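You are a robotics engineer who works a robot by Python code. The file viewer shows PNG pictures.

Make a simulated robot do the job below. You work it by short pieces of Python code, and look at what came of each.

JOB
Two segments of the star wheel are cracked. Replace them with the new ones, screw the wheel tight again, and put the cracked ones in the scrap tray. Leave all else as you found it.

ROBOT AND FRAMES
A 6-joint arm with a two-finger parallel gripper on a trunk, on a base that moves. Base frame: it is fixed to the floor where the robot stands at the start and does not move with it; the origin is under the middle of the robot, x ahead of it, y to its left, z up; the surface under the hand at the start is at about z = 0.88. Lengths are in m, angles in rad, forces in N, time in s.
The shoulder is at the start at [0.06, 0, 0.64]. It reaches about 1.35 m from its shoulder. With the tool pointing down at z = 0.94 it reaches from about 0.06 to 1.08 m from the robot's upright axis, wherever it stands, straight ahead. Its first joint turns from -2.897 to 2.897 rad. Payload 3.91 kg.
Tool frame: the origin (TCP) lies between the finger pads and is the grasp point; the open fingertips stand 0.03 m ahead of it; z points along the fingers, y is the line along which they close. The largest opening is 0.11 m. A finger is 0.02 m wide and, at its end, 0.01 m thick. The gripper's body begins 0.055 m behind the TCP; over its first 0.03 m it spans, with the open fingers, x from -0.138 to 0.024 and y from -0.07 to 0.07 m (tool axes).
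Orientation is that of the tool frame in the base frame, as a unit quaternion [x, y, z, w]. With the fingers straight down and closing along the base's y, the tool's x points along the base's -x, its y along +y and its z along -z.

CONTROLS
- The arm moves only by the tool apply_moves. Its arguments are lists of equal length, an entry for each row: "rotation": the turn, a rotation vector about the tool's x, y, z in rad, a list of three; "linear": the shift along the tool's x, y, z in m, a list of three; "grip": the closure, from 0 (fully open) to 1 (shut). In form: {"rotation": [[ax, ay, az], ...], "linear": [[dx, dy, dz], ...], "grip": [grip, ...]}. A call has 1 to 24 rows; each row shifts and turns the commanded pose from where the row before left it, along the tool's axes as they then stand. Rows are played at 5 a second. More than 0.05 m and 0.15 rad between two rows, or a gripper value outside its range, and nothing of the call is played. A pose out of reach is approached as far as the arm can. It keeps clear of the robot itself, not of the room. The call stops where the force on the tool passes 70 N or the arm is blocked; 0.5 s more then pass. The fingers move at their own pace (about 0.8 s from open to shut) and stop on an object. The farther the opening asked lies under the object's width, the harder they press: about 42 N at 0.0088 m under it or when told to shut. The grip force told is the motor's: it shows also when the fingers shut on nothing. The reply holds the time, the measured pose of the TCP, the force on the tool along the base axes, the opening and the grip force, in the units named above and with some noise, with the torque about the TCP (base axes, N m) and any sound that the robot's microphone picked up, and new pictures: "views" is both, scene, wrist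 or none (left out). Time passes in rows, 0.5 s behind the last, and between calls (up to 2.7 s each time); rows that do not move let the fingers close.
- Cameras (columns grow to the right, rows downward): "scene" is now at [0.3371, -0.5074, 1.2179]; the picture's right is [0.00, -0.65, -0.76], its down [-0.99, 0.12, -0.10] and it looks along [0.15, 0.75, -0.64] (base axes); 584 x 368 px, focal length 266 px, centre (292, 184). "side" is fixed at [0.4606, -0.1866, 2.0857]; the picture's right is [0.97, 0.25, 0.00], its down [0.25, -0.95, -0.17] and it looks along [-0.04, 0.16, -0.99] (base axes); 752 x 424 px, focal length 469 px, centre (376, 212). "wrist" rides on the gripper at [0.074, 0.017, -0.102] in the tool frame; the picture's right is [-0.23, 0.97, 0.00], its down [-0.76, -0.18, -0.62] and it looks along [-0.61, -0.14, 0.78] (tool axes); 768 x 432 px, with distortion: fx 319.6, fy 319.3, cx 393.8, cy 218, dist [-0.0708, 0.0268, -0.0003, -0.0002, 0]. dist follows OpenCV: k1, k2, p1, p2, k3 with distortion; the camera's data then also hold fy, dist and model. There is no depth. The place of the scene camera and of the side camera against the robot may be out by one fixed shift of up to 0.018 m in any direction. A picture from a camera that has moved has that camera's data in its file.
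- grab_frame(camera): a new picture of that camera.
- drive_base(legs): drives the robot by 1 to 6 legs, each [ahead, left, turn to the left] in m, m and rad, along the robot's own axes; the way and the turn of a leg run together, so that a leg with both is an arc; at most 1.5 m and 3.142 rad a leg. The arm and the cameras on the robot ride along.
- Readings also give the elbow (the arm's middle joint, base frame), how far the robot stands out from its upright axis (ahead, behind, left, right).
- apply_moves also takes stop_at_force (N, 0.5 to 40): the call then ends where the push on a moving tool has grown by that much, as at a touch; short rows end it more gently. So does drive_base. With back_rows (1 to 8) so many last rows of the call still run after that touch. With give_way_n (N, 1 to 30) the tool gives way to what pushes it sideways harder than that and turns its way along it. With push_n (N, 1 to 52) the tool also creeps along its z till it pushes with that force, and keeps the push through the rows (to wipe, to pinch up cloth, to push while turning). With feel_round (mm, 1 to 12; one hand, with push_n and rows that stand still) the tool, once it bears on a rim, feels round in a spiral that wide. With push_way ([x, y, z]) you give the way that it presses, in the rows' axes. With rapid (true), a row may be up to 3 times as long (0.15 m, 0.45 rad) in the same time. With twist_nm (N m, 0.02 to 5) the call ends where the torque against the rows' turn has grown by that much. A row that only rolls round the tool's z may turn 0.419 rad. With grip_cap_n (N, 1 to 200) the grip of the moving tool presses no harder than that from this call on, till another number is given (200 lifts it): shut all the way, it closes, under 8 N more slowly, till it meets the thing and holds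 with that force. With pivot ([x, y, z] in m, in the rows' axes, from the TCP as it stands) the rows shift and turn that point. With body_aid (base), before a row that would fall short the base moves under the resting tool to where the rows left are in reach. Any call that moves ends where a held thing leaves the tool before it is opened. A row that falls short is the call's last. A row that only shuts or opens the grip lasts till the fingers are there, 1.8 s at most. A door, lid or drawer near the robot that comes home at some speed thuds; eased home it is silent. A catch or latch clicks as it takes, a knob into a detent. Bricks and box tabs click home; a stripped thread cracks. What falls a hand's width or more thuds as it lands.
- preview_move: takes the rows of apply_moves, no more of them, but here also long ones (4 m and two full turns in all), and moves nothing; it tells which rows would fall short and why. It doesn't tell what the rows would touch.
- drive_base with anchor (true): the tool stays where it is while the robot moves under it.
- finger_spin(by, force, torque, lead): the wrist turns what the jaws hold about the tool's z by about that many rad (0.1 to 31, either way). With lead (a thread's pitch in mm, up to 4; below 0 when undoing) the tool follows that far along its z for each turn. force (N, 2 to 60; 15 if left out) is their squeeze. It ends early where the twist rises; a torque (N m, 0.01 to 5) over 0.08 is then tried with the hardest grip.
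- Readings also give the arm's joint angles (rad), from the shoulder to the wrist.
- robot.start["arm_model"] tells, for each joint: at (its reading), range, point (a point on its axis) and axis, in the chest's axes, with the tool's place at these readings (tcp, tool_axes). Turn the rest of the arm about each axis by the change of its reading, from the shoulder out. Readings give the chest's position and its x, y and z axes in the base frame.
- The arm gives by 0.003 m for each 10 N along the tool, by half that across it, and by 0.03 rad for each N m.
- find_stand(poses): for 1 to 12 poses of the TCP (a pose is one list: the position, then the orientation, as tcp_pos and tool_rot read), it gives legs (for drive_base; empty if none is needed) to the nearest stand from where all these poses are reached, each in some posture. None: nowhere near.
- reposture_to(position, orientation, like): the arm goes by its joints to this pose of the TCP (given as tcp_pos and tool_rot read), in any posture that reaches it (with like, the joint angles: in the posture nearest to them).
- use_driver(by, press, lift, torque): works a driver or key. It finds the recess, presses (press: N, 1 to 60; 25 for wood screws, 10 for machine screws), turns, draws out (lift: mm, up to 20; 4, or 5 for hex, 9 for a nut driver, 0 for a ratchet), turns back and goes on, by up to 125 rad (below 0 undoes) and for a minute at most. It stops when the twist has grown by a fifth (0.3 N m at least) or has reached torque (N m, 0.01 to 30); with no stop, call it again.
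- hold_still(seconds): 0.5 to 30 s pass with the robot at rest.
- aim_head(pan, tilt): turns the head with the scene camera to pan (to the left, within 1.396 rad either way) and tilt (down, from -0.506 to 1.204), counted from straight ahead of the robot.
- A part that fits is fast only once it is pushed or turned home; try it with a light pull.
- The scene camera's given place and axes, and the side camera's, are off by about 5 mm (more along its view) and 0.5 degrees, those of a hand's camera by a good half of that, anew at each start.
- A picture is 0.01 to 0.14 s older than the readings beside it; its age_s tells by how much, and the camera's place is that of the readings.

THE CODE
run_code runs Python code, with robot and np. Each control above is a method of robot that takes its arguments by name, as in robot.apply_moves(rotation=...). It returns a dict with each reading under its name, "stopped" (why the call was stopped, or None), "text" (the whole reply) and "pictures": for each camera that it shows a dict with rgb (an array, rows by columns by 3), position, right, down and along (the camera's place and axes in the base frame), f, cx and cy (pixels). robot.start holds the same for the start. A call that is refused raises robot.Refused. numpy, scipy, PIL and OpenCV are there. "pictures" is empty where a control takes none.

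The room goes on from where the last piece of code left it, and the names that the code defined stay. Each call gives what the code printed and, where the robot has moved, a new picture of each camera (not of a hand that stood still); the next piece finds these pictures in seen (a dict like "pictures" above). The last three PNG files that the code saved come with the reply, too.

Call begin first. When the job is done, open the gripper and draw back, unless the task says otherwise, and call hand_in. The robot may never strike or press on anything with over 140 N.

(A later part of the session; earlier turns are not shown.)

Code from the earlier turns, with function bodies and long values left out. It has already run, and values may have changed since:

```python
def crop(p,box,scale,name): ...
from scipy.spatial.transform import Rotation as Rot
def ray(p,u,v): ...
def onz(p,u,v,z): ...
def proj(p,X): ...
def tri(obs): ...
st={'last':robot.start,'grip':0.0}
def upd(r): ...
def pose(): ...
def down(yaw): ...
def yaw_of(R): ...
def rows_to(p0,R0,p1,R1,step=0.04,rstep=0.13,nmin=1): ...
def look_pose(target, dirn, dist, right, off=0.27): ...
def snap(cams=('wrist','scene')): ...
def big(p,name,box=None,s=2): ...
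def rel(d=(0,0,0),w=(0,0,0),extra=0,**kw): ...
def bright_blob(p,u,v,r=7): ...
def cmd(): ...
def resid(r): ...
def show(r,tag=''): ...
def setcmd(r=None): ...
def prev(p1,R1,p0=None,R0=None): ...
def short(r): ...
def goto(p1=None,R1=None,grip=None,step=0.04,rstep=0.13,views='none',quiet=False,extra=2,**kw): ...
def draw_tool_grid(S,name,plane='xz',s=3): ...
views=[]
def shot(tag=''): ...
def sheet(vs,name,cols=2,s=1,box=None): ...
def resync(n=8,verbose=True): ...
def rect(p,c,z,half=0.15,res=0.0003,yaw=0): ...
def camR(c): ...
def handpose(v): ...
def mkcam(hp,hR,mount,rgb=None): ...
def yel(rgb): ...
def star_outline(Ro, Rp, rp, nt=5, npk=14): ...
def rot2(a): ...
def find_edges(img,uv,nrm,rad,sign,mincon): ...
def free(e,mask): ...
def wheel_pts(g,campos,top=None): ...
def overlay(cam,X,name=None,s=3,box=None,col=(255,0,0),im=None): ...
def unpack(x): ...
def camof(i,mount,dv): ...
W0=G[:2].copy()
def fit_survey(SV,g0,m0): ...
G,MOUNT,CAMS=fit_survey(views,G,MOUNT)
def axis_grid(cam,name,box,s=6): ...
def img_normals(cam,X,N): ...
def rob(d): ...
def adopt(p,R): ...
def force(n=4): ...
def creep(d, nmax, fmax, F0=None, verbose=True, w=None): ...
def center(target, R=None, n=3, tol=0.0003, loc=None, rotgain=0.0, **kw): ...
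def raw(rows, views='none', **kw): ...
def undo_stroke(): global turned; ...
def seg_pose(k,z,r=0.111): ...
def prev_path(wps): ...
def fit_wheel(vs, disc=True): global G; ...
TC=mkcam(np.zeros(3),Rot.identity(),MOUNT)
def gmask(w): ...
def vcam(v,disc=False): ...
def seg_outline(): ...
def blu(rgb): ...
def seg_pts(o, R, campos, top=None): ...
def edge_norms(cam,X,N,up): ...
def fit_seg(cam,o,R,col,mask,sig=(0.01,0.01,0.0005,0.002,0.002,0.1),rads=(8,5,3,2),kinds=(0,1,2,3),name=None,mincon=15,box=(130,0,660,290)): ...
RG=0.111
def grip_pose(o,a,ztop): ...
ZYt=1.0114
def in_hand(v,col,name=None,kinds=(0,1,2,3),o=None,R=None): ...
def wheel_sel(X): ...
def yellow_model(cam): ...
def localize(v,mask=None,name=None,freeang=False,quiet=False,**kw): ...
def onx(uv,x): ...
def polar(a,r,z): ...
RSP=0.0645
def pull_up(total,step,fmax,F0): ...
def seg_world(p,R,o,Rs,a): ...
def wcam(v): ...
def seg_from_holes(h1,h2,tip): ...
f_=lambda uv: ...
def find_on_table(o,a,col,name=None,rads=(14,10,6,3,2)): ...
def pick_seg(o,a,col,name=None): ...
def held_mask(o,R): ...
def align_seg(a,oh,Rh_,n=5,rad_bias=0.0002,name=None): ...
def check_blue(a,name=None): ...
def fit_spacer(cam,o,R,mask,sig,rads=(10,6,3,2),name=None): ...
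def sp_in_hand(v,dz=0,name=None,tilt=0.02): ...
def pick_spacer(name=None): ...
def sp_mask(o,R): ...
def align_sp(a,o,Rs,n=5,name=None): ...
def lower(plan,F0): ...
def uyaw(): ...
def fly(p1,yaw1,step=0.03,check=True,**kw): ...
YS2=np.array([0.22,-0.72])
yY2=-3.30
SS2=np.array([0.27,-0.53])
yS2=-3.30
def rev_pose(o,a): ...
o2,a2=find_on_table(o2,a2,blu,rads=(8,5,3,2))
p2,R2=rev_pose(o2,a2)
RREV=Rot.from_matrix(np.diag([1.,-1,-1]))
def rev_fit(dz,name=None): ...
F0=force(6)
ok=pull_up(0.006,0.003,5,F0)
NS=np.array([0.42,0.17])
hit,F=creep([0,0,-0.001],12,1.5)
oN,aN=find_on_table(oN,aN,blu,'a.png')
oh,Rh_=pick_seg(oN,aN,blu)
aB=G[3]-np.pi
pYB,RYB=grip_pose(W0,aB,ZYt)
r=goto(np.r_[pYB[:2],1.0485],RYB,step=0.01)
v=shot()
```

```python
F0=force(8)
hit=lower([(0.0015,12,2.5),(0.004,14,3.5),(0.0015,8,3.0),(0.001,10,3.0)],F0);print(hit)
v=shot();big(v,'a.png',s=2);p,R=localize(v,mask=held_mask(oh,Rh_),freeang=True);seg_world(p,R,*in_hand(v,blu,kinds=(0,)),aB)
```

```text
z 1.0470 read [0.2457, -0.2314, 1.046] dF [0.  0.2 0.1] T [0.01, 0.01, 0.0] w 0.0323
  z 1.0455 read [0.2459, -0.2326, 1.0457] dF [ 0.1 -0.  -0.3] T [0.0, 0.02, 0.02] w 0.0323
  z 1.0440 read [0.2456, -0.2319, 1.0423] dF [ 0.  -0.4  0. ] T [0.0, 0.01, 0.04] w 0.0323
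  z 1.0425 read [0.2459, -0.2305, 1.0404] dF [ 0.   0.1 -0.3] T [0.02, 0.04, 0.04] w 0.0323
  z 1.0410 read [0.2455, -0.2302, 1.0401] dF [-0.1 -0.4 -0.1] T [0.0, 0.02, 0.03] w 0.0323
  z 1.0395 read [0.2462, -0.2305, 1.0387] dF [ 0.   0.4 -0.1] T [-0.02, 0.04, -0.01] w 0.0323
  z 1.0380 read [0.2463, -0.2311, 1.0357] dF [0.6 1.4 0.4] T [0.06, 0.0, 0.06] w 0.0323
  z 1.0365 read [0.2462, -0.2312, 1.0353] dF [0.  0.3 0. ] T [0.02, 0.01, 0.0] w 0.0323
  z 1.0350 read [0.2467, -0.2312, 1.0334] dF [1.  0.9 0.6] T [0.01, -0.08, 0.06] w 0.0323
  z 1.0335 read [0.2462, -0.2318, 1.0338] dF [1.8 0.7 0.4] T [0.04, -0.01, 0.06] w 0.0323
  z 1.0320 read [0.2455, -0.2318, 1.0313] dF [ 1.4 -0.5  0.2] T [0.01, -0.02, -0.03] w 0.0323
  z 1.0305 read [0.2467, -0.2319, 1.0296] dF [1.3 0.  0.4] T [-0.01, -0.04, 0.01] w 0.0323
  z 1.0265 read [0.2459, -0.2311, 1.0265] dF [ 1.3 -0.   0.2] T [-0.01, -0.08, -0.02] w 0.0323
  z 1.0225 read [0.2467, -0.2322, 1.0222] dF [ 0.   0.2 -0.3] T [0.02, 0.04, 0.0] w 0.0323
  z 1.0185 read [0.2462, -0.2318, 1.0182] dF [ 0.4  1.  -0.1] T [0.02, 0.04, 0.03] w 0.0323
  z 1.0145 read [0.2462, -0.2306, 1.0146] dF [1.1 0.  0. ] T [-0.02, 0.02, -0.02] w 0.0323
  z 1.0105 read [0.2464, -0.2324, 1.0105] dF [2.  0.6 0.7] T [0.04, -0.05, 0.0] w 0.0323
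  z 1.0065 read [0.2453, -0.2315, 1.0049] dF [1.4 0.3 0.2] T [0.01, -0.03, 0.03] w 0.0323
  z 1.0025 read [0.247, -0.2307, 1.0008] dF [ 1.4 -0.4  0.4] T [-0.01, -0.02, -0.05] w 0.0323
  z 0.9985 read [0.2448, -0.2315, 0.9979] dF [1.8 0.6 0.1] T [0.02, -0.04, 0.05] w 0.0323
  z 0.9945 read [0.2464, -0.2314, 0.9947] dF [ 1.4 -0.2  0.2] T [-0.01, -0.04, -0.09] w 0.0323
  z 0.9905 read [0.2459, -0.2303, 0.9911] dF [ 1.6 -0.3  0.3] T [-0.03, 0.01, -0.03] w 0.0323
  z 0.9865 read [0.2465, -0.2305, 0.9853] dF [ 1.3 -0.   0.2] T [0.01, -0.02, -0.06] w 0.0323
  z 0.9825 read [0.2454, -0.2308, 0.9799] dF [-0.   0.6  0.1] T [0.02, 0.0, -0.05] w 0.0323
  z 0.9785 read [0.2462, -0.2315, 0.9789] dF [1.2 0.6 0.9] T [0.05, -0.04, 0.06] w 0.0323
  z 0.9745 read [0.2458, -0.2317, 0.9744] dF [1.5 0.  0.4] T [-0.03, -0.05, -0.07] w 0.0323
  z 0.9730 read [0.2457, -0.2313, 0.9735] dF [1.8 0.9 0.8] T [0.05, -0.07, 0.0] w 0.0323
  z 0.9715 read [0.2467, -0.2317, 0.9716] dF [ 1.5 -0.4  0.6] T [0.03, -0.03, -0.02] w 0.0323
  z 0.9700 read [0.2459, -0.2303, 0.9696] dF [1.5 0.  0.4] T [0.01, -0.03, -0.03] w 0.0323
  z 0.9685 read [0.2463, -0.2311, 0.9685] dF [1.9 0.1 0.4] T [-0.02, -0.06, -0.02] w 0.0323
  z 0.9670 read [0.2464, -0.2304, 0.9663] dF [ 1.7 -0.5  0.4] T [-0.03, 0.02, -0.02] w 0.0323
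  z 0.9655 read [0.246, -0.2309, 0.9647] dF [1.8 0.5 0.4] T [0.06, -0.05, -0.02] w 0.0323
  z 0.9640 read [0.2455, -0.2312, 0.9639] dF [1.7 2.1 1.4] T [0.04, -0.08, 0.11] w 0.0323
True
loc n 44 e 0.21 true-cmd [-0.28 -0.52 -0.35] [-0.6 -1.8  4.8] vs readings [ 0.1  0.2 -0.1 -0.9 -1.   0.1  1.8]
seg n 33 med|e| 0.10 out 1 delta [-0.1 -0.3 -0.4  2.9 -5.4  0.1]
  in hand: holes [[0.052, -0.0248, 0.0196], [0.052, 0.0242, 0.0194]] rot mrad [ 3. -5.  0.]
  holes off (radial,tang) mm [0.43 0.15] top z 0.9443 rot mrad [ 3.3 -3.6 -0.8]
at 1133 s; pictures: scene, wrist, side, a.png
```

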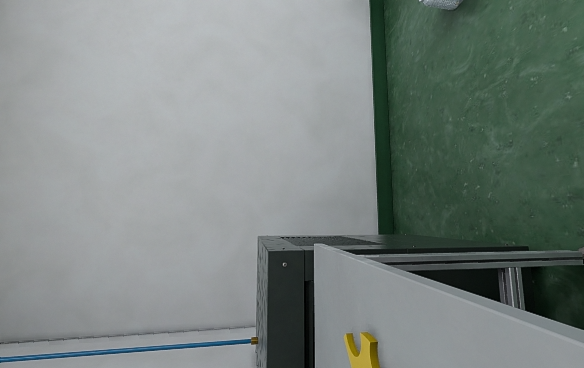

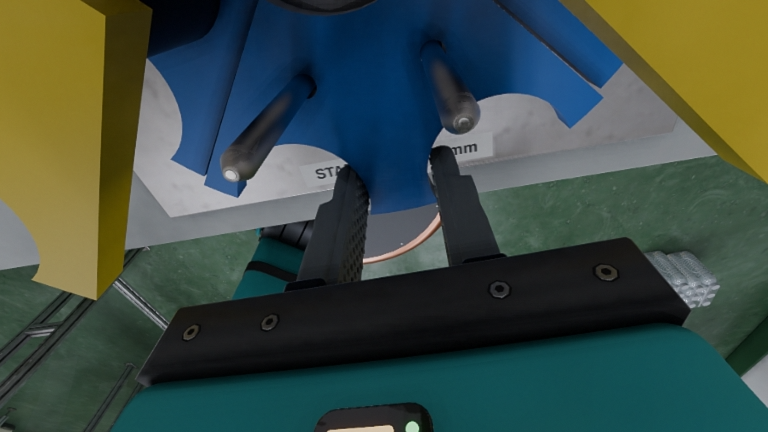

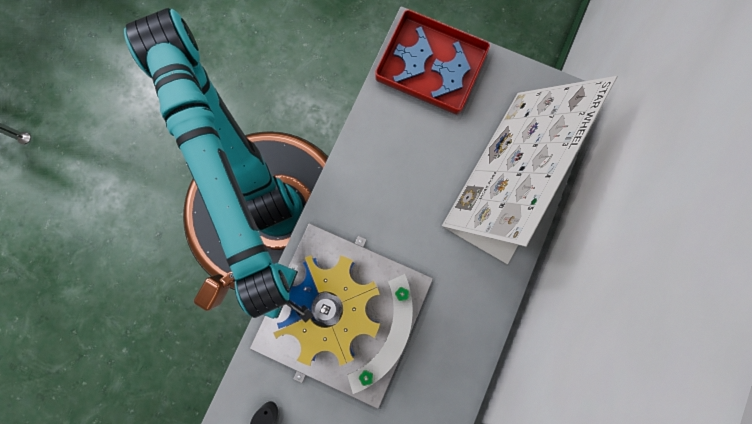

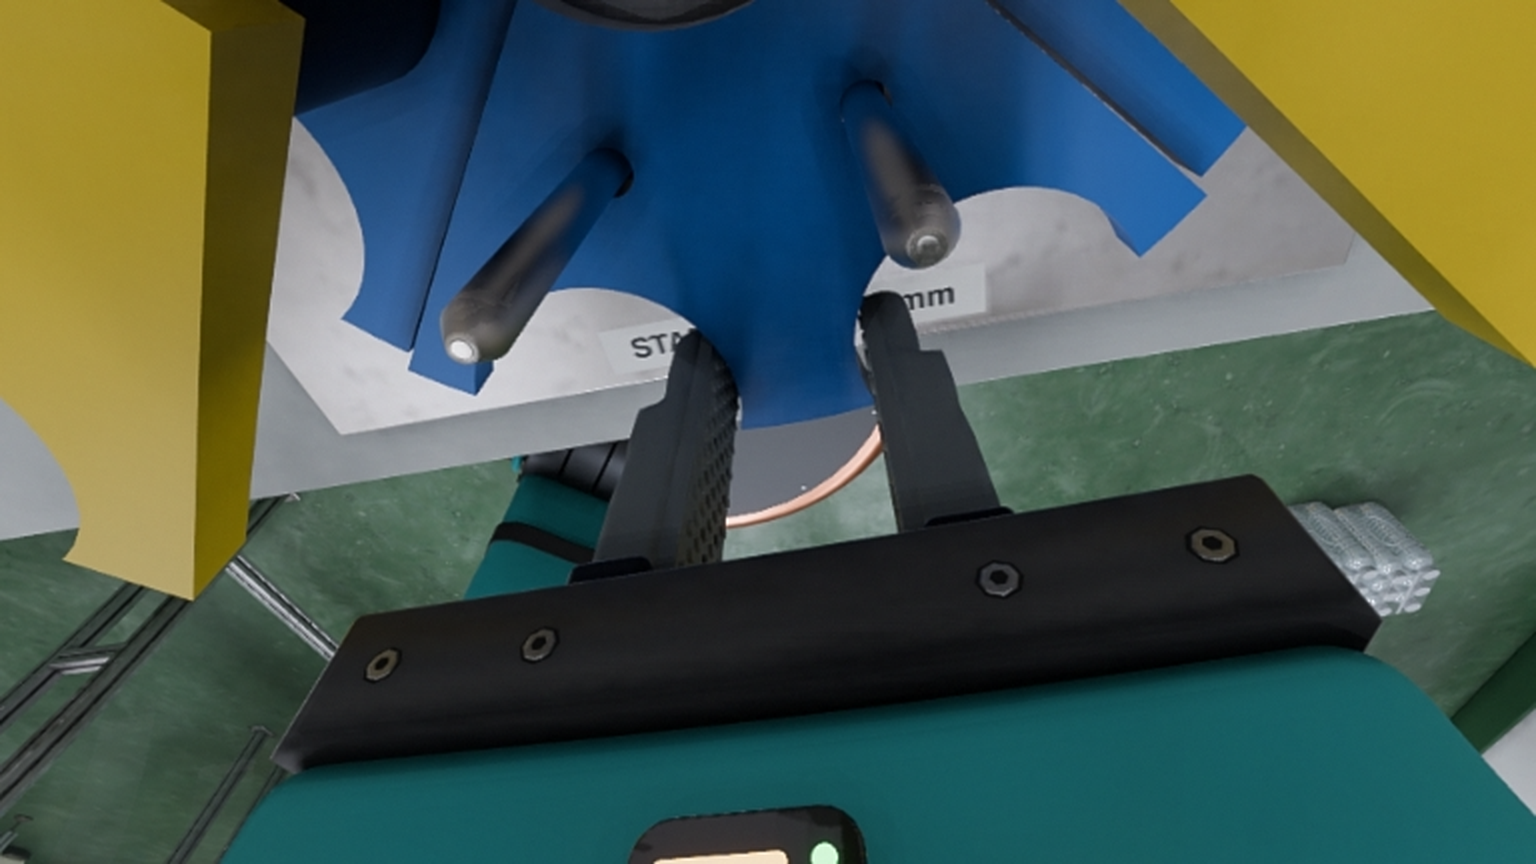

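```python
r=goto(cmd()[0]+[0.0006,0.0002,0],extra=5)
for i in range(10):
    hit,F=creep([0,0,-0.001],1,6.0,F0)
    if F[2]>2.8 or hit: break
v=shot();big(v,'a.png',s=2);p,R=localize(v,mask=held_mask(oh,Rh_),freeang=True);seg_world(p,R,*in_hand(v,blu,kinds=(0,)),aB)
```

```text
t 1134.1 p [ 0.2469 -0.2316  0.9631] yaw 3.006 dp [ 0.4 -1.1 -0.9] dr [-2.  2.  0.] F [0.2, 0.24, -0.96] T [-0.01, 0.01, 0.01] w 0.0323 gf 42.1 
  z 0.9630 read [0.2476, -0.2301, 0.9617] dF [-0.3 -0.3 -0.2] T [0.02, 0.0, -0.01] w 0.0323
  z 0.9620 read [0.2466, -0.2319, 0.9619] dF [ 0.1  0.2 -0.1] T [-0.02, 0.04, -0.02] w 0.0323
  z 0.9610 read [0.2473, -0.2305, 0.9607] dF [ 0.  -0.1 -0.3] T [0.02, 0.03, -0.04] w 0.0323
  z 0.9600 read [0.246, -0.2317, 0.9587] dF [0.  0.1 0.2] T [0.01, 0.05, 0.0] w 0.0323
  z 0.9590 read [0.2464, -0.2308, 0.9599] dF [ 0.2 -0.1  0.1] T [-0.02, 0.03, 0.01] w 0.0323
  z 0.9580 read [0.2469, -0.2306, 0.9597] dF [-0.3 -0.4  1.9] T [-0.05, -0.08, -0.02] w 0.0323
  z 0.9570 read [0.2467, -0.2308, 0.9596] dF [1.1 1.  4.8] T [-0.04, -0.11, 0.06] w 0.0323
loc n 43 e 0.24 true-cmd [-0.34 -0.13  1.13] [-3.  -3.2  3.6] vs readings [-0.5 -0.4 -0.5 -0.7 -0.9 -0.2 -0.1]
seg n 32 med|e| 0.12 out 1 delta [-0.1 -0.4 -0.4  4.2 -5.   0.6]
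  in hand: holes [[0.052, -0.0249, 0.0196], [0.052, 0.0241, 0.0194]] rot mrad [ 4. -5.  1.]
  holes off (radial,tang) mm [-0.05 -0.46] top z 0.9388 rot mrad [ 6.8 -1.4 -1.4]
at 1142 s; pictures: scene, wrist, side, a.png
```

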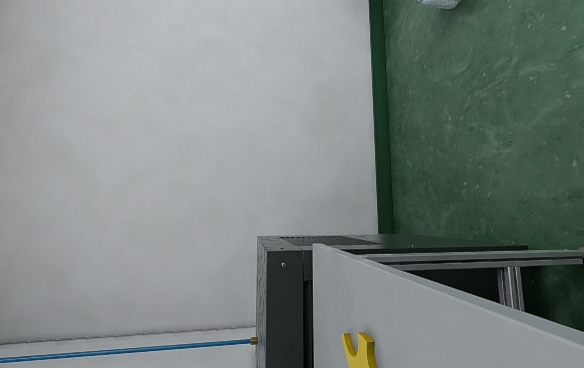

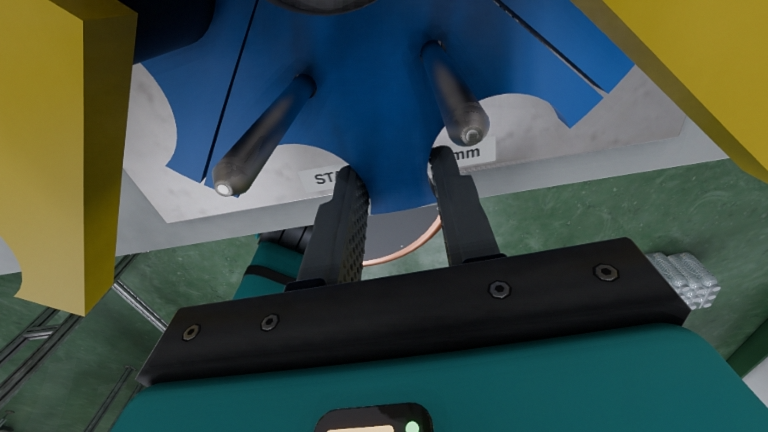

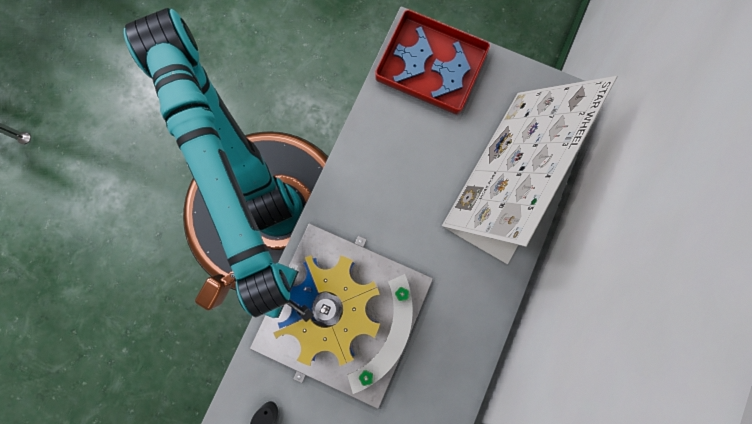

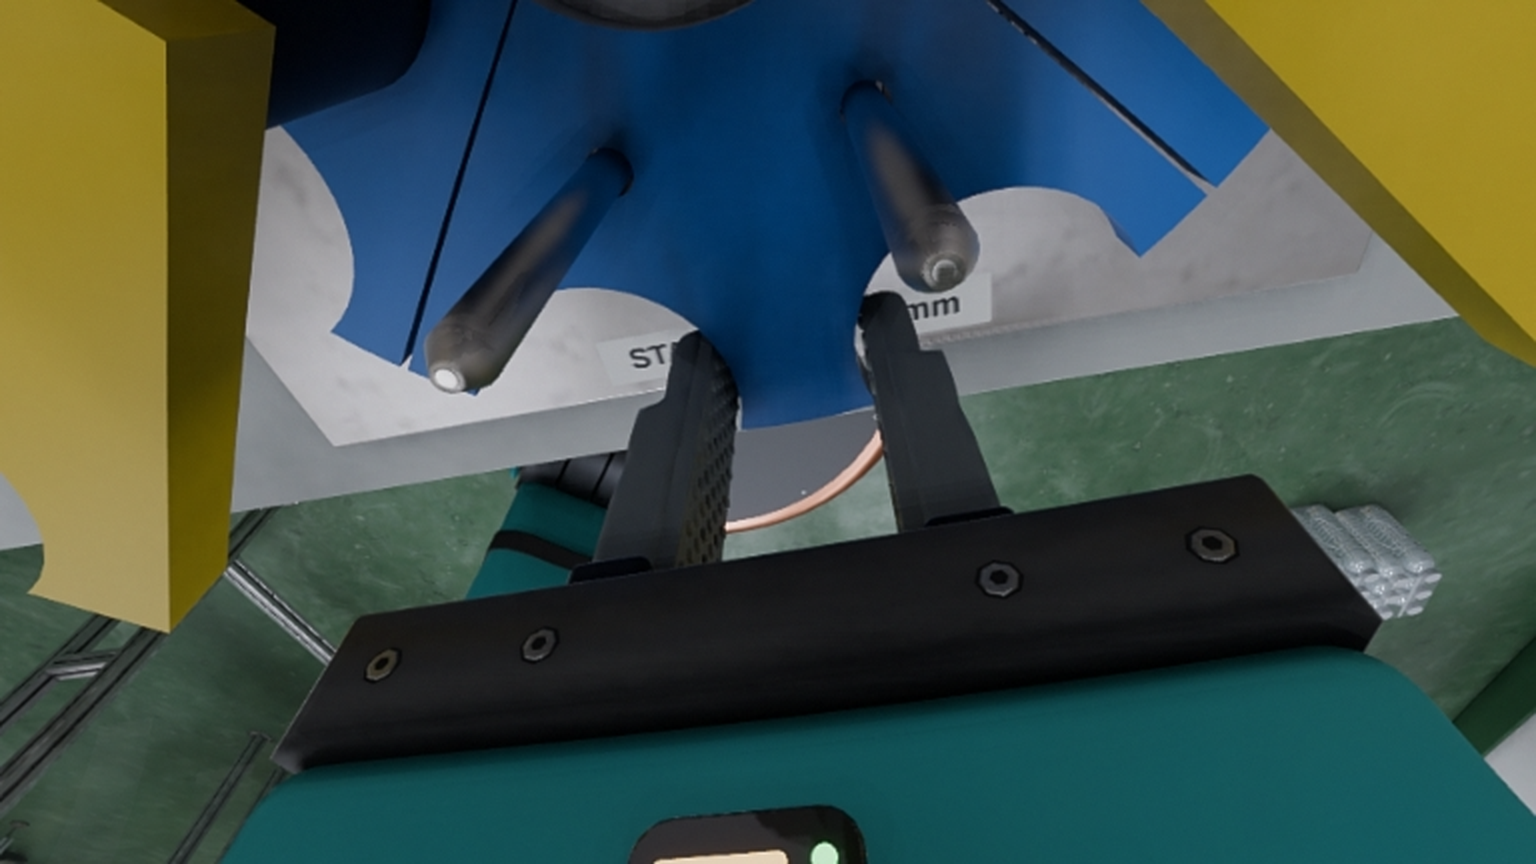

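```python
r=goto(cmd()[0]+[0,0,0.0015],quiet=True)
r=goto(grip=0.55,extra=3)
r=goto(cmd()[0]+[0,0,0.03],step=0.006,quiet=True)
r=goto(np.r_[cmd()[0][:2],1.06],step=0.02,quiet=True)
check_blue(aB)
r=goto(np.r_[cmd()[0][:2],1.14],quiet=True)
r=fly([*SS2,1.14],yS2,grip=0.2)
r=fly([SS2[0]+0.001,SS2[1],0.976],yS2,step=0.025)
osp,Rsp=pick_spacer('b.png')
r=goto(np.r_[cmd()[0][:2],1.17],step=0.025,quiet=True)
r=fly(polar(aB,RSP,1.17),aB)
r=goto(polar(aB,RSP,1.094),down(aB),step=0.015)
print(align_sp(aB,osp,Rsp,name='a.png'));sp_in_hand(views[-1])
```

```text
t 1144.3 p [ 0.2467 -0.2313  0.9578] yaw 3.010 dp [ 0.2 -0.8 -0.7] dr [-2.  2.  4.] F [0.06, 0.18, 0.3] T [-0.02, 0.0, -0.02] w 0.0495 gf 0.0 
loc n 70 e 0.23 true-cmd [-0.08  0.38 -0.86] [-1.7  0.1  3.6] vs readings [ 0.5  0.6 -0.   1.1 -0.7  0.3  0.6]
seg n 61 med|e| 0.10 out 0 delta [-0.3 -0.1  0.2  0.1  0.3 -2.5]
  blue [ 0.3566 -0.2454  0.9391] [0.0001 0.0003 3.0086] -3.2720608974408636
 t 1152.0 p [ 0.2696 -0.532   1.1382] yaw 2.987 dp [-0.4 -2.  -1.8] dr [-2.  2.  4.] F [-0.23, -0.23, 0.2] T [0.0, 0.03, 0.01] w 0.0881 gf 0.0 
 t 1153.9 p [ 0.2709 -0.5299  0.9744] yaw 2.987 dp [-0.1  0.1 -1.6] dr [-2.  2.  4.] F [0.37, 0.04, -1.21] T [0.0, -0.01, 0.0] w 0.0881 gf 0.0 
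spacer n 96 med|e| 0.10 out 0 delta [-0.3 -0.2  1.4  0.6  4.1  0.3]
  top [ 0.0057 -0.0002  0.0352] bottom [ 0.0059 -0.0001  0.0952] rot [1. 4. 0.]
  down False [ 0.  -0.2 -0.4] [ 0.271  -0.53    0.9574]
 t 1162.9 p [ 0.2708 -0.5305  0.9562] yaw 2.985 dp [-0.2 -0.5 -1.2] dr [0. 2. 2.] F [-0.38, -0.55, 0.76] T [-0.03, -0.03, -0.02] w 0.0711 gf 41.8 
   [0.2698, -0.5298, 0.9582] [-0.2 -0.1 -2.4] [-0.02, 0.02, -0.01] 0.0711
   [0.2711, -0.5308, 0.9617] [-0.1  0.1 -2.4] [0.0, 0.0, -0.04] 0.0711
spacer n 77 med|e| 0.10 out 0 delta [ 0.2 -0.1 -0.2  0.2  2.3 -1.2]
  top [ 0.0052 -0.0001  0.0168] bottom [ 0.0054 -0.0001  0.0768] rot [ 0.  2. -1.]
 t 1172.0 p [ 0.2932 -0.2363  1.1685] yaw 3.010 dp [ 0.8  0.6 -1.5] dr [ 0.  2. -2.] F [0.3, 0.63, -2.43] T [0.0, 0.01, 0.02] w 0.0711 gf 42.3 
 t 1173.7 p [ 0.2923 -0.2374  1.0931] yaw 3.010 dp [-0.1 -0.5 -0.9] dr [ 2.  2. -2.] F [-0.31, -0.38, -3.1] T [-0.02, -0.01, 0.0] w 0.0711 gf 42.1 
loc n 130 e 0.20 true-cmd [ 0.1  -0.38  0.03] [-0.5  2.4 -2.1] vs readings [ 0.4  0.   0.1  0.1 -0.1  0.  -0.1]
  bottom off [-0.03  0.37] z 1.0172 rot [ 1.  -0.1 -3.2]
True
spacer n 73 med|e| 0.12 out 1 delta [ 0.2 -0.1 -0.2  0.5  2.1 -1.5]
  top [ 0.0052 -0.0001  0.0168] bottom [ 0.0054 -0.0001  0.0768] rot [ 0.  2. -2.]
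at 1174 s; pictures: scene, wrist, side, b.png, a.png
```

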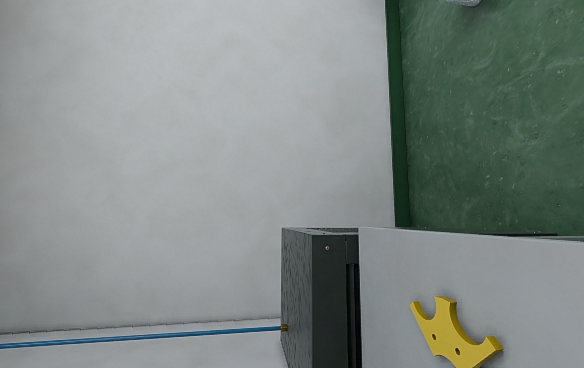

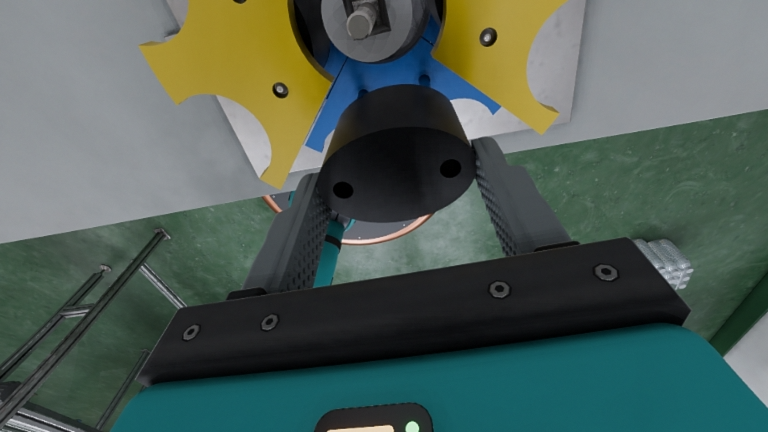

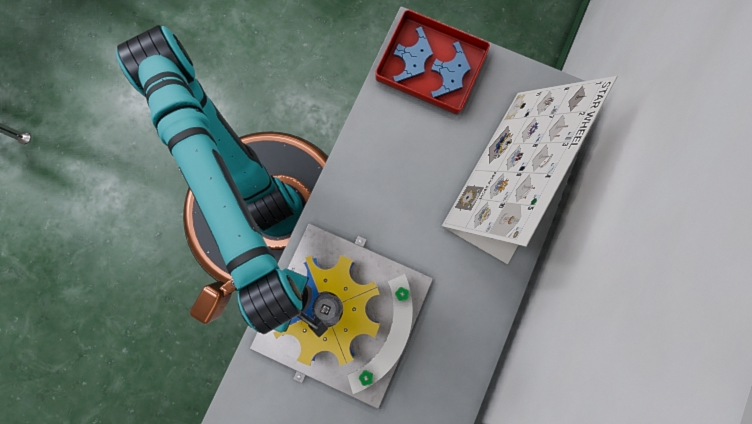

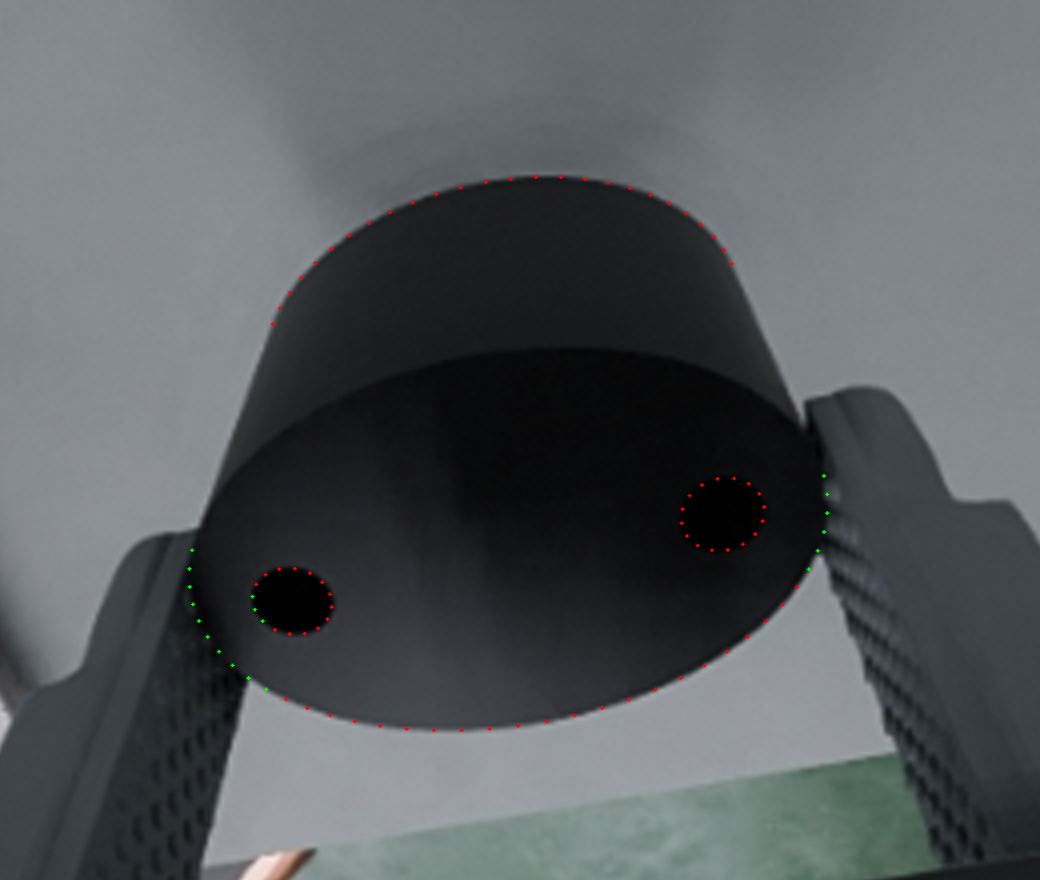

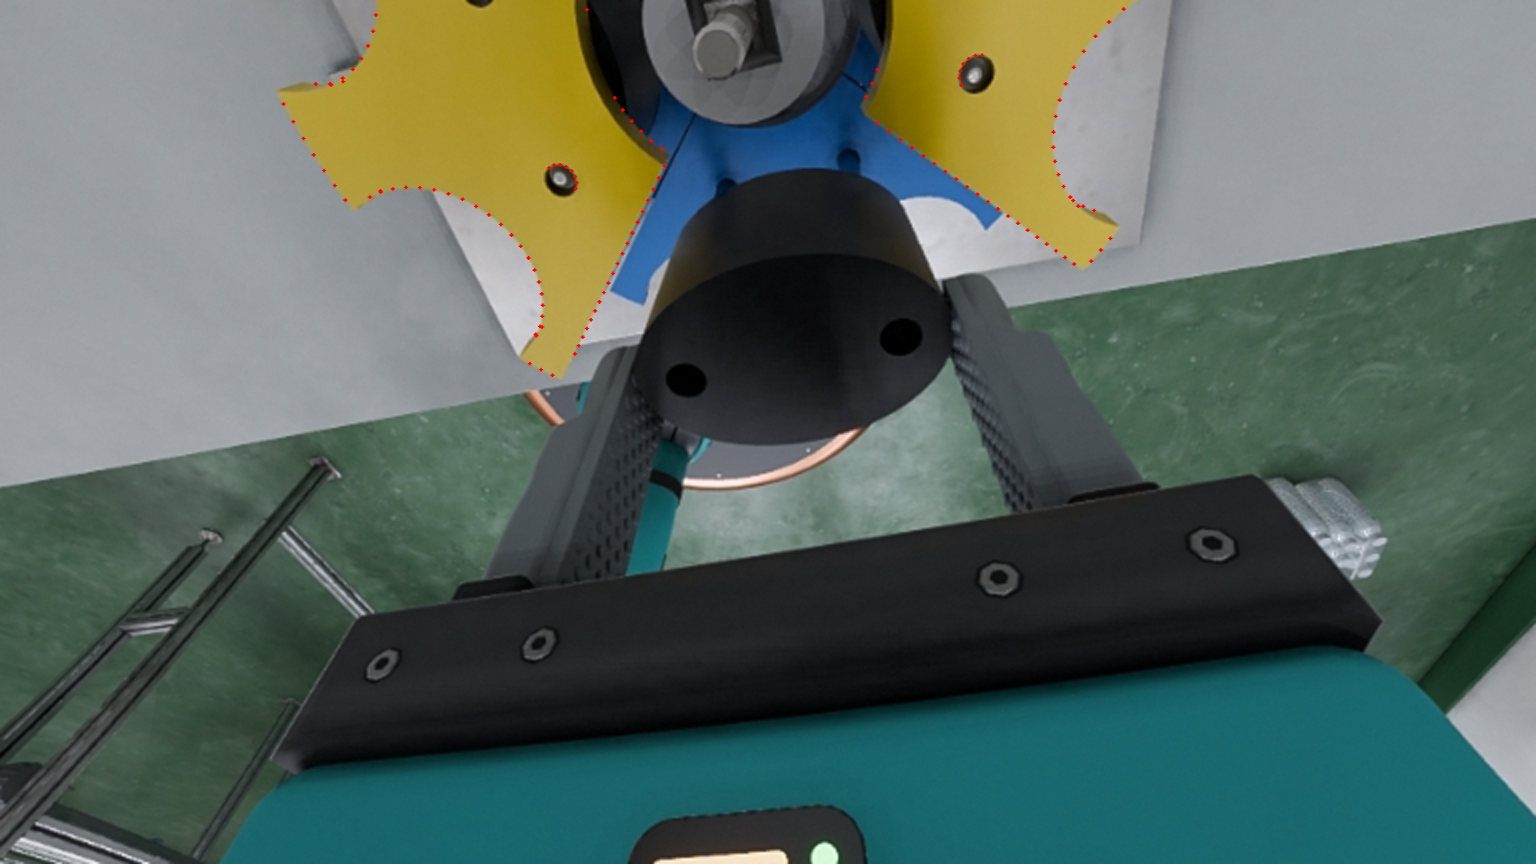

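```python
def lower(plan,F0):
    for step,n,fmax in plan:
        for i in range(n):
            hit,F=creep([0,0,-step],1,7.0,F0)
            if hit or F[2]>fmax: return True
            if np.hypot(*F[:2])>1.2:
                st['cp']=st['cp']; goto(cmd()[0]+np.r_[F[:2]*0.00015,0],quiet=True,extra=1)
    return False
F0=force(8)
hit=lower([(0.0015,10,3.5),(0.004,14,4.0),(0.001,12,4.0)],F0);print(hit)
v=shot();big(v,'a.png',s=2);p,R=localize(v,mask=sp_mask(osp,Rsp),freeang=True);print(p+R.apply(osp))
```

```text
z 1.0925 read [0.2925, -0.236, 1.0914] dF [ 0.  -0.1 -0.1] T [-0.01, 0.02, 0.03] w 0.0711
  z 1.0910 read [0.2926, -0.237, 1.0894] dF [-0.1  0.1  0.1] T [-0.02, -0.03, -0.01] w 0.0711
  z 1.0895 read [0.2923, -0.2372, 1.089] dF [-0.   0.3 -0.4] T [0.02, -0.01, -0.02] w 0.0711
  z 1.0880 read [0.2922, -0.2393, 1.0882] dF [-0.3  0.   0. ] T [-0.02, 0.02, 0.03] w 0.0711
  z 1.0865 read [0.2919, -0.2389, 1.0854] dF [ 0.  0. -0.] T [0.01, 0.02, -0.04] w 0.0711
  z 1.0850 read [0.2928, -0.2371, 1.0843] dF [-0.3 -0.3 -0.2] T [0.03, 0.03, 0.0] w 0.0711
  z 1.0835 read [0.2933, -0.237, 1.0826] dF [0.3 0.6 0.2] T [0.03, 0.03, -0.01] w 0.0711
  z 1.0820 read [0.2931, -0.2378, 1.0812] dF [ 0.2  0.2 -0.4] T [0.0, -0.06, -0.02] w 0.0711
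  z 1.0805 read [0.2928, -0.236, 1.0798] dF [-0.1  0.1 -0.2] T [-0.02, 0.01, 0.01] w 0.0711
  z 1.0790 read [0.2931, -0.238, 1.0787] dF [-0.   1.2  0.5] T [0.09, 0.0, 0.03] w 0.0711
  z 1.0750 read [0.2927, -0.2363, 1.0742] dF [ 0.2  0.  -0.3] T [-0.01, -0.05, -0.01] w 0.0711
  z 1.0710 read [0.2916, -0.2369, 1.0703] dF [-0.   0.  -0.4] T [0.0, 0.01, 0.0] w 0.0711
  z 1.0670 read [0.2926, -0.2368, 1.0675] dF [0.2 1.7 0.4] T [0.09, -0.02, -0.01] w 0.0711
  z 1.0630 read [0.2919, -0.2358, 1.0627] dF [ 0.2 -0.  -0.1] T [-0.01, 0.02, -0.02] w 0.0711
  z 1.0590 read [0.2923, -0.2371, 1.0584] dF [ 0.2  0.1 -0.3] T [0.01, 0.0, -0.02] w 0.0711
  z 1.0550 read [0.2921, -0.2388, 1.0545] dF [0.3 0.1 0.2] T [0.06, 0.0, -0.01] w 0.0711
  z 1.0510 read [0.2923, -0.2369, 1.0498] dF [ 0.2 -0.1  0.1] T [0.01, 0.0, 0.02] w 0.0711
  z 1.0470 read [0.2926, -0.237, 1.0462] dF [ 0.3 -0.2  0. ] T [0.01, -0.01, -0.02] w 0.0711
  z 1.0430 read [0.2921, -0.2372, 1.0423] dF [ 0.2 -0.3 -0.2] T [-0.02, -0.02, -0.02] w 0.0711
  z 1.0390 read [0.291, -0.2372, 1.0387] dF [ 0.8 -0.2  0. ] T [0.02, -0.05, 0.0] w 0.0711
  z 1.0350 read [0.2921, -0.2371, 1.0339] dF [ 0.2 -0.2 -0.1] T [0.0, -0.02, 0.02] w 0.0711
  z 1.0310 read [0.2932, -0.2372, 1.0307] dF [ 0.1 -0.1 -0.1] T [-0.04, 0.01, -0.01] w 0.0711
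  z 1.0270 read [0.2927, -0.236, 1.0264] dF [ 0.6 -0.2 -0.3] T [-0.03, -0.01, 0.0] w 0.0711
  z 1.0230 read [0.2909, -0.2375, 1.0226] dF [ 0.1 -0.1  0.1] T [0.03, 0.01, -0.01] w 0.0711
  z 1.0220 read [0.2925, -0.2369, 1.0212] dF [ 0.6  0.2 -0. ] T [0.0, 0.0, -0.02] w 0.0711
  z 1.0210 read [0.2925, -0.2367, 1.0208] dF [ 0.4 -0.   0.3] T [-0.01, 0.0, -0.02] w 0.0711
  z 1.0200 read [0.2928, -0.2363, 1.0187] dF [ 0.6 -0.4  0. ] T [0.02, -0.04, 0.04] w 0.0711
  z 1.0190 read [0.2928, -0.2362, 1.0183] dF [ 0.6 -0.2  0.3] T [0.02, 0.01, 0.0] w 0.0711
  z 1.0180 read [0.2928, -0.2372, 1.0188] dF [-0.   0.2  0.3] T [0.02, 0.02, -0.02] w 0.0711
  z 1.0170 read [0.2923, -0.2379, 1.0172] dF [ 0.2 -0.1 -0.1] T [-0.01, 0.03, 0.0] w 0.0711
  z 1.0160 read [0.2923, -0.2378, 1.0167] dF [ 0.6 -0.6  2.7] T [0.02, -0.04, -0.02] w 0.0711
  z 1.0150 read [0.2923, -0.2378, 1.0167] dF [ 0.8 -0.5  4.2] T [0.01, -0.03, -0.04] w 0.0711
True
loc n 108 e 0.20 true-cmd [-0.05 -0.27  1.11] [-0.8  0.7 -3.1] vs readings [ 0.3  0.7 -0.5  1.5 -1.9  0.2 -1.9]
[ 0.2976 -0.2373  0.9993]
at 1213 s; pictures: scene, wrist, side, a.png
```

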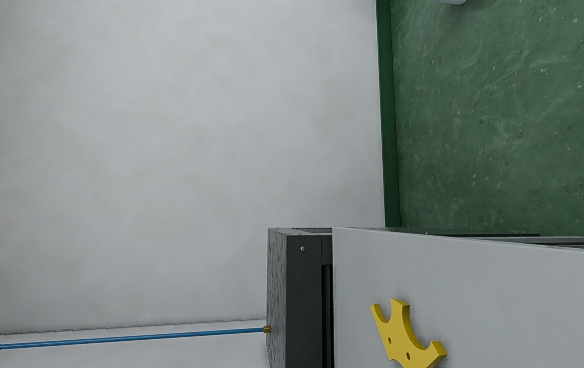

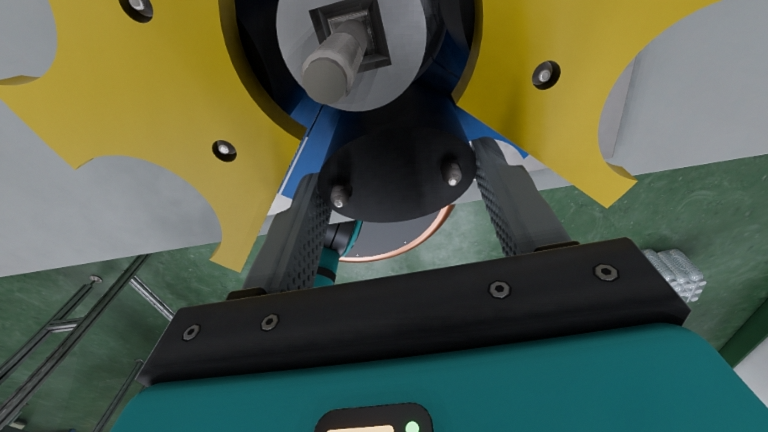

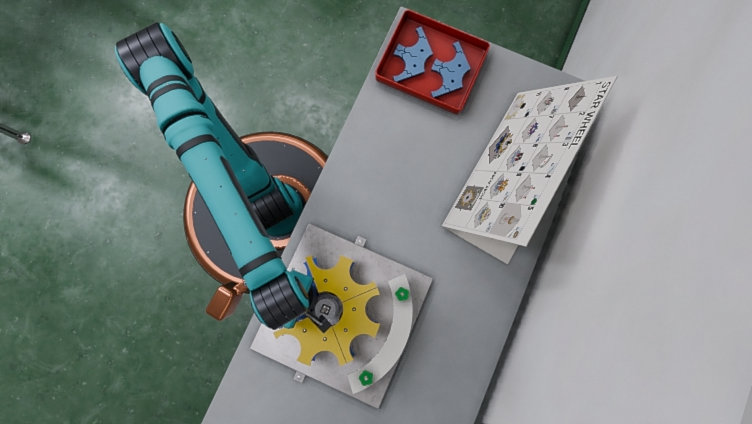

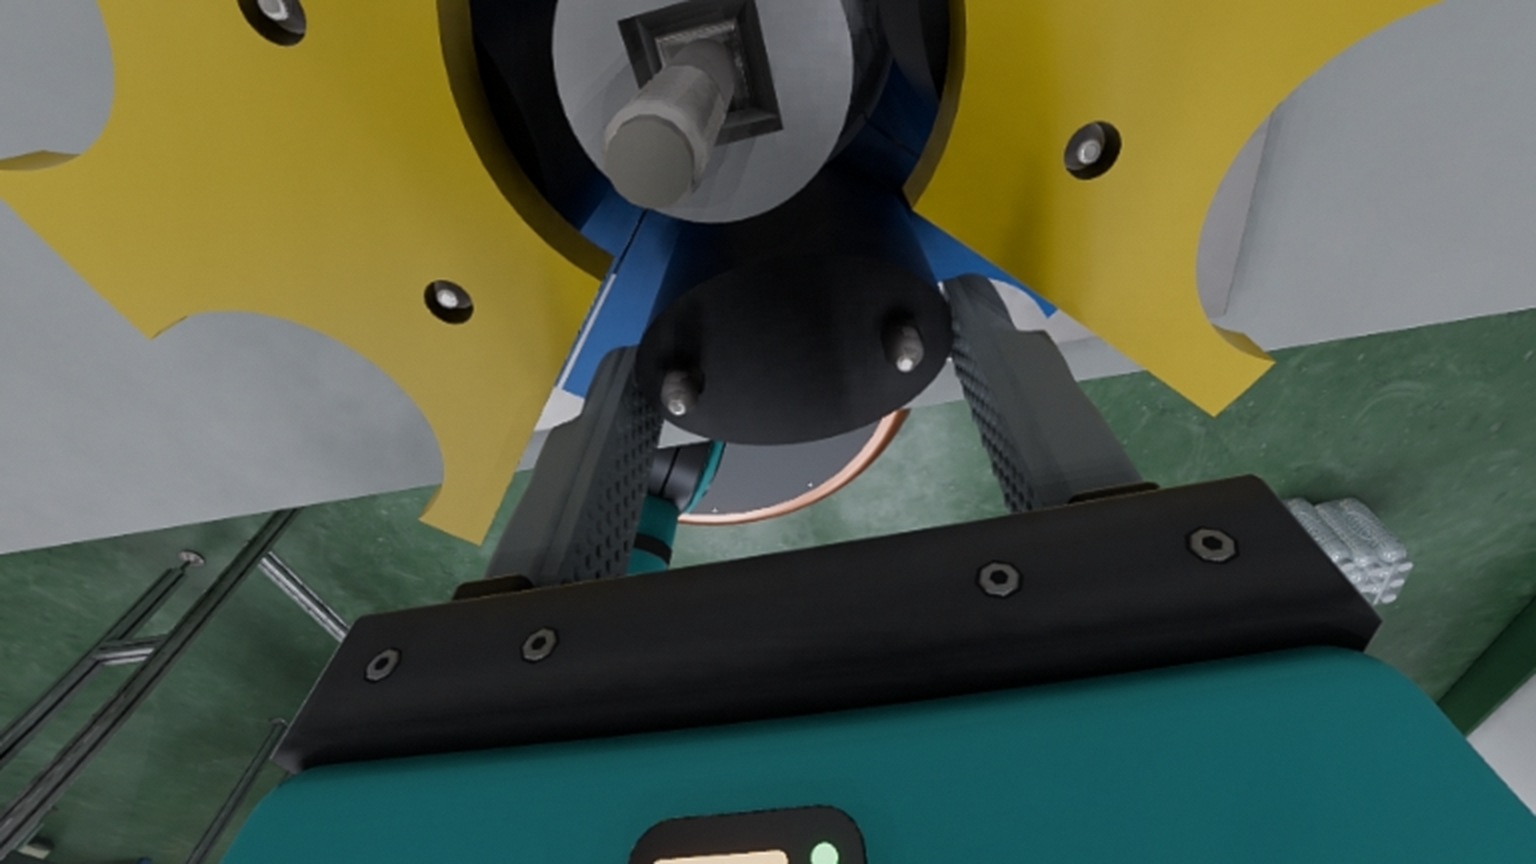

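```python
r=goto(cmd()[0]+[0,0,0.001],quiet=True)
r=goto(grip=0.275,extra=3)
r=goto(cmd()[0]+[0,0,0.035],step=0.005,quiet=True)
r=goto(np.r_[cmd()[0][:2],1.13],step=0.02,quiet=True)
oY=YS2-RG*np.array([np.cos(yY2),np.sin(yY2)])
r=fly([*YS2,1.12],yY2,grip=0.55)
r=fly([*YS2,0.97],yY2,step=0.025)
oY,aY=find_on_table(oY,yY2,yel)
oh,Rh_=pick_seg(oY,aY,yel)
pYB,RYB=grip_pose(W0,aB,ZYt)
r=goto(np.r_[cmd()[0][:2],1.12],step=0.025,quiet=True)
r=fly(np.r_[pYB[:2],1.12],aB)
r=goto(np.r_[pYB[:2],1.0485],RYB,step=0.01)
print(align_seg(aB,oh,Rh_,name='a.png',rad_bias=0.0))
```

```text
t 1215.7 p [ 0.2922 -0.2375  1.017 ] yaw 3.008 dp [-0.2 -1.1  1. ] dr [-2.  6. -4.] F [-0.16, 0.24, -0.09] T [-0.02, 0.03, 0.02] w 0.0799 gf 0.1 
 t 1223.6 p [ 0.2215 -0.7224  1.1178] yaw 2.985 dp [ 1.5 -2.4 -2.2] dr [4. 4. 2.] F [-0.06, -0.29, -0.09] T [0.0, -0.05, 0.04] w 0.0491 gf 0.0 
 t 1225.5 p [ 0.2197 -0.7212  0.9697] yaw 2.985 dp [-0.3 -1.2 -0.3] dr [4. 4. 2.] F [0.06, -0.36, -0.7] T [0.01, -0.01, 0.02] w 0.0491 gf 0.1 
seg n 105 med|e| 0.07 out 1 delta [-0.9  0.8 -0.7 -0.3 -0.6  0.7]
   [ 0.3303 -0.7384  0.8911] [-0.0003 -0.0006  2.9838]
seg n 112 med|e| 0.10 out 5 delta [-0.4 -1.2 -0.2  4.3  0.4 -1.4]
  in hand: holes [[0.0523, -0.0257, 0.0353], [0.0523, 0.0233, 0.0351]] rot mrad [ 4.  0. -1.]
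  grip point in tool [ 0.4 -1.3 35.2] yaw err -0.0014
seg n 107 med|e| 0.09 out 3 delta [-0.4 -0.  -0.8  4.8  0.  -1.6]
  in hand: holes [[0.0524, -0.0245, 0.0359], [0.0523, 0.0245, 0.0356]] rot mrad [ 5.  0. -2.]
  grip point in tool [ 0.4 -0.1 35.8] yaw err -0.0016
  down False [ 0.2 -0.1  0.2] [ 0.2213 -0.7197  0.9112]
 t 1237.2 p [ 0.2204 -0.7205  0.9112] yaw 2.985 dp [-0.9 -0.8 -0. ] dr [0. 2. 3.] F [-0.07, 0.11, 0.06] T [0.01, 0.01, 0.03] w 0.0328 gf 42.4 
   [0.2202, -0.7199, 0.913] [ 0.4  0.4 -0.8] [0.01, 0.02, 0.0] 0.0328
   [0.2214, -0.7213, 0.9149] [ 0.2  0.  -1. ] [-0.01, 0.01, -0.03] 0.0328
seg n 101 med|e| 0.18 out 3 delta [-0.1 -0.2 -0.4  2.1 -2.6 -1.5]
  in hand: holes [[0.052, -0.0246, 0.0195], [0.0519, 0.0244, 0.0194]] rot mrad [ 2. -3. -2.]
 t 1247.8 p [ 0.2469 -0.234   1.1196] yaw 3.010 dp [ 0.6 -3.2 -0.4] dr [ 2. -0. -2.] F [0.19, 0.57, -0.92] T [-0.04, 0.02, -0.02] w 0.032 gf 41.6 
 t 1249.9 p [ 0.2462 -0.2321  1.0464] yaw 3.010 dp [-0.1 -1.3 -2.1] dr [ 2. -0. -2.] F [0.25, -0.64, -1.0] T [0.03, 0.04, 0.02] w 0.032 gf 41.3 
loc n 39 e 0.07 true-cmd [-0.12 -1.02 -1.14] [ 1.6 -1.9 -2.8] vs readings [ 0.1  0.2  0.3 -0.1 -0.6  0.1 -2.3]
  holes off (radial,tang) mm [-0.1   1.08] top z 1.0280 rot mrad [ 0.3 -1.  -3.1]
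loc n 38 e 0.09 true-cmd [-0.33 -1.33 -1.01] [0.7 0.1 4. ] vs readings [ 0.  -0.2  0.4  0.1 -0.7 -0.1 -2. ]
  holes off (radial,tang) mm [0.18 0.22] top z 1.0281 rot mrad [ 1.4 -2.8  6. ]
loc n 38 e 0.10 true-cmd [-0.72 -1.26 -0.85] [ 0.1  2.6 -0.3] vs readings [ 0.2  0.6 -0.6  0.6 -0.9  0.3 -2.4]
  holes off (radial,tang) mm [0.48 0.28] top z 1.0281 rot mrad [ 2.4 -5.2 -2.9]
loc n 39 e 0.09 true-cmd [-0.46 -1.16 -0.79] [-0.4  1.9 -0.2] vs readings [ 0.3  0.4 -0.6  0.7 -1.1  0.2 -2.2]
  holes off (radial,tang) mm [-0.17 -0.09] top z 1.0282 rot mrad [ 2.8 -4.4 -2.9]
True
at 1255 s; pictures: scene, wrist, side, a.png
```

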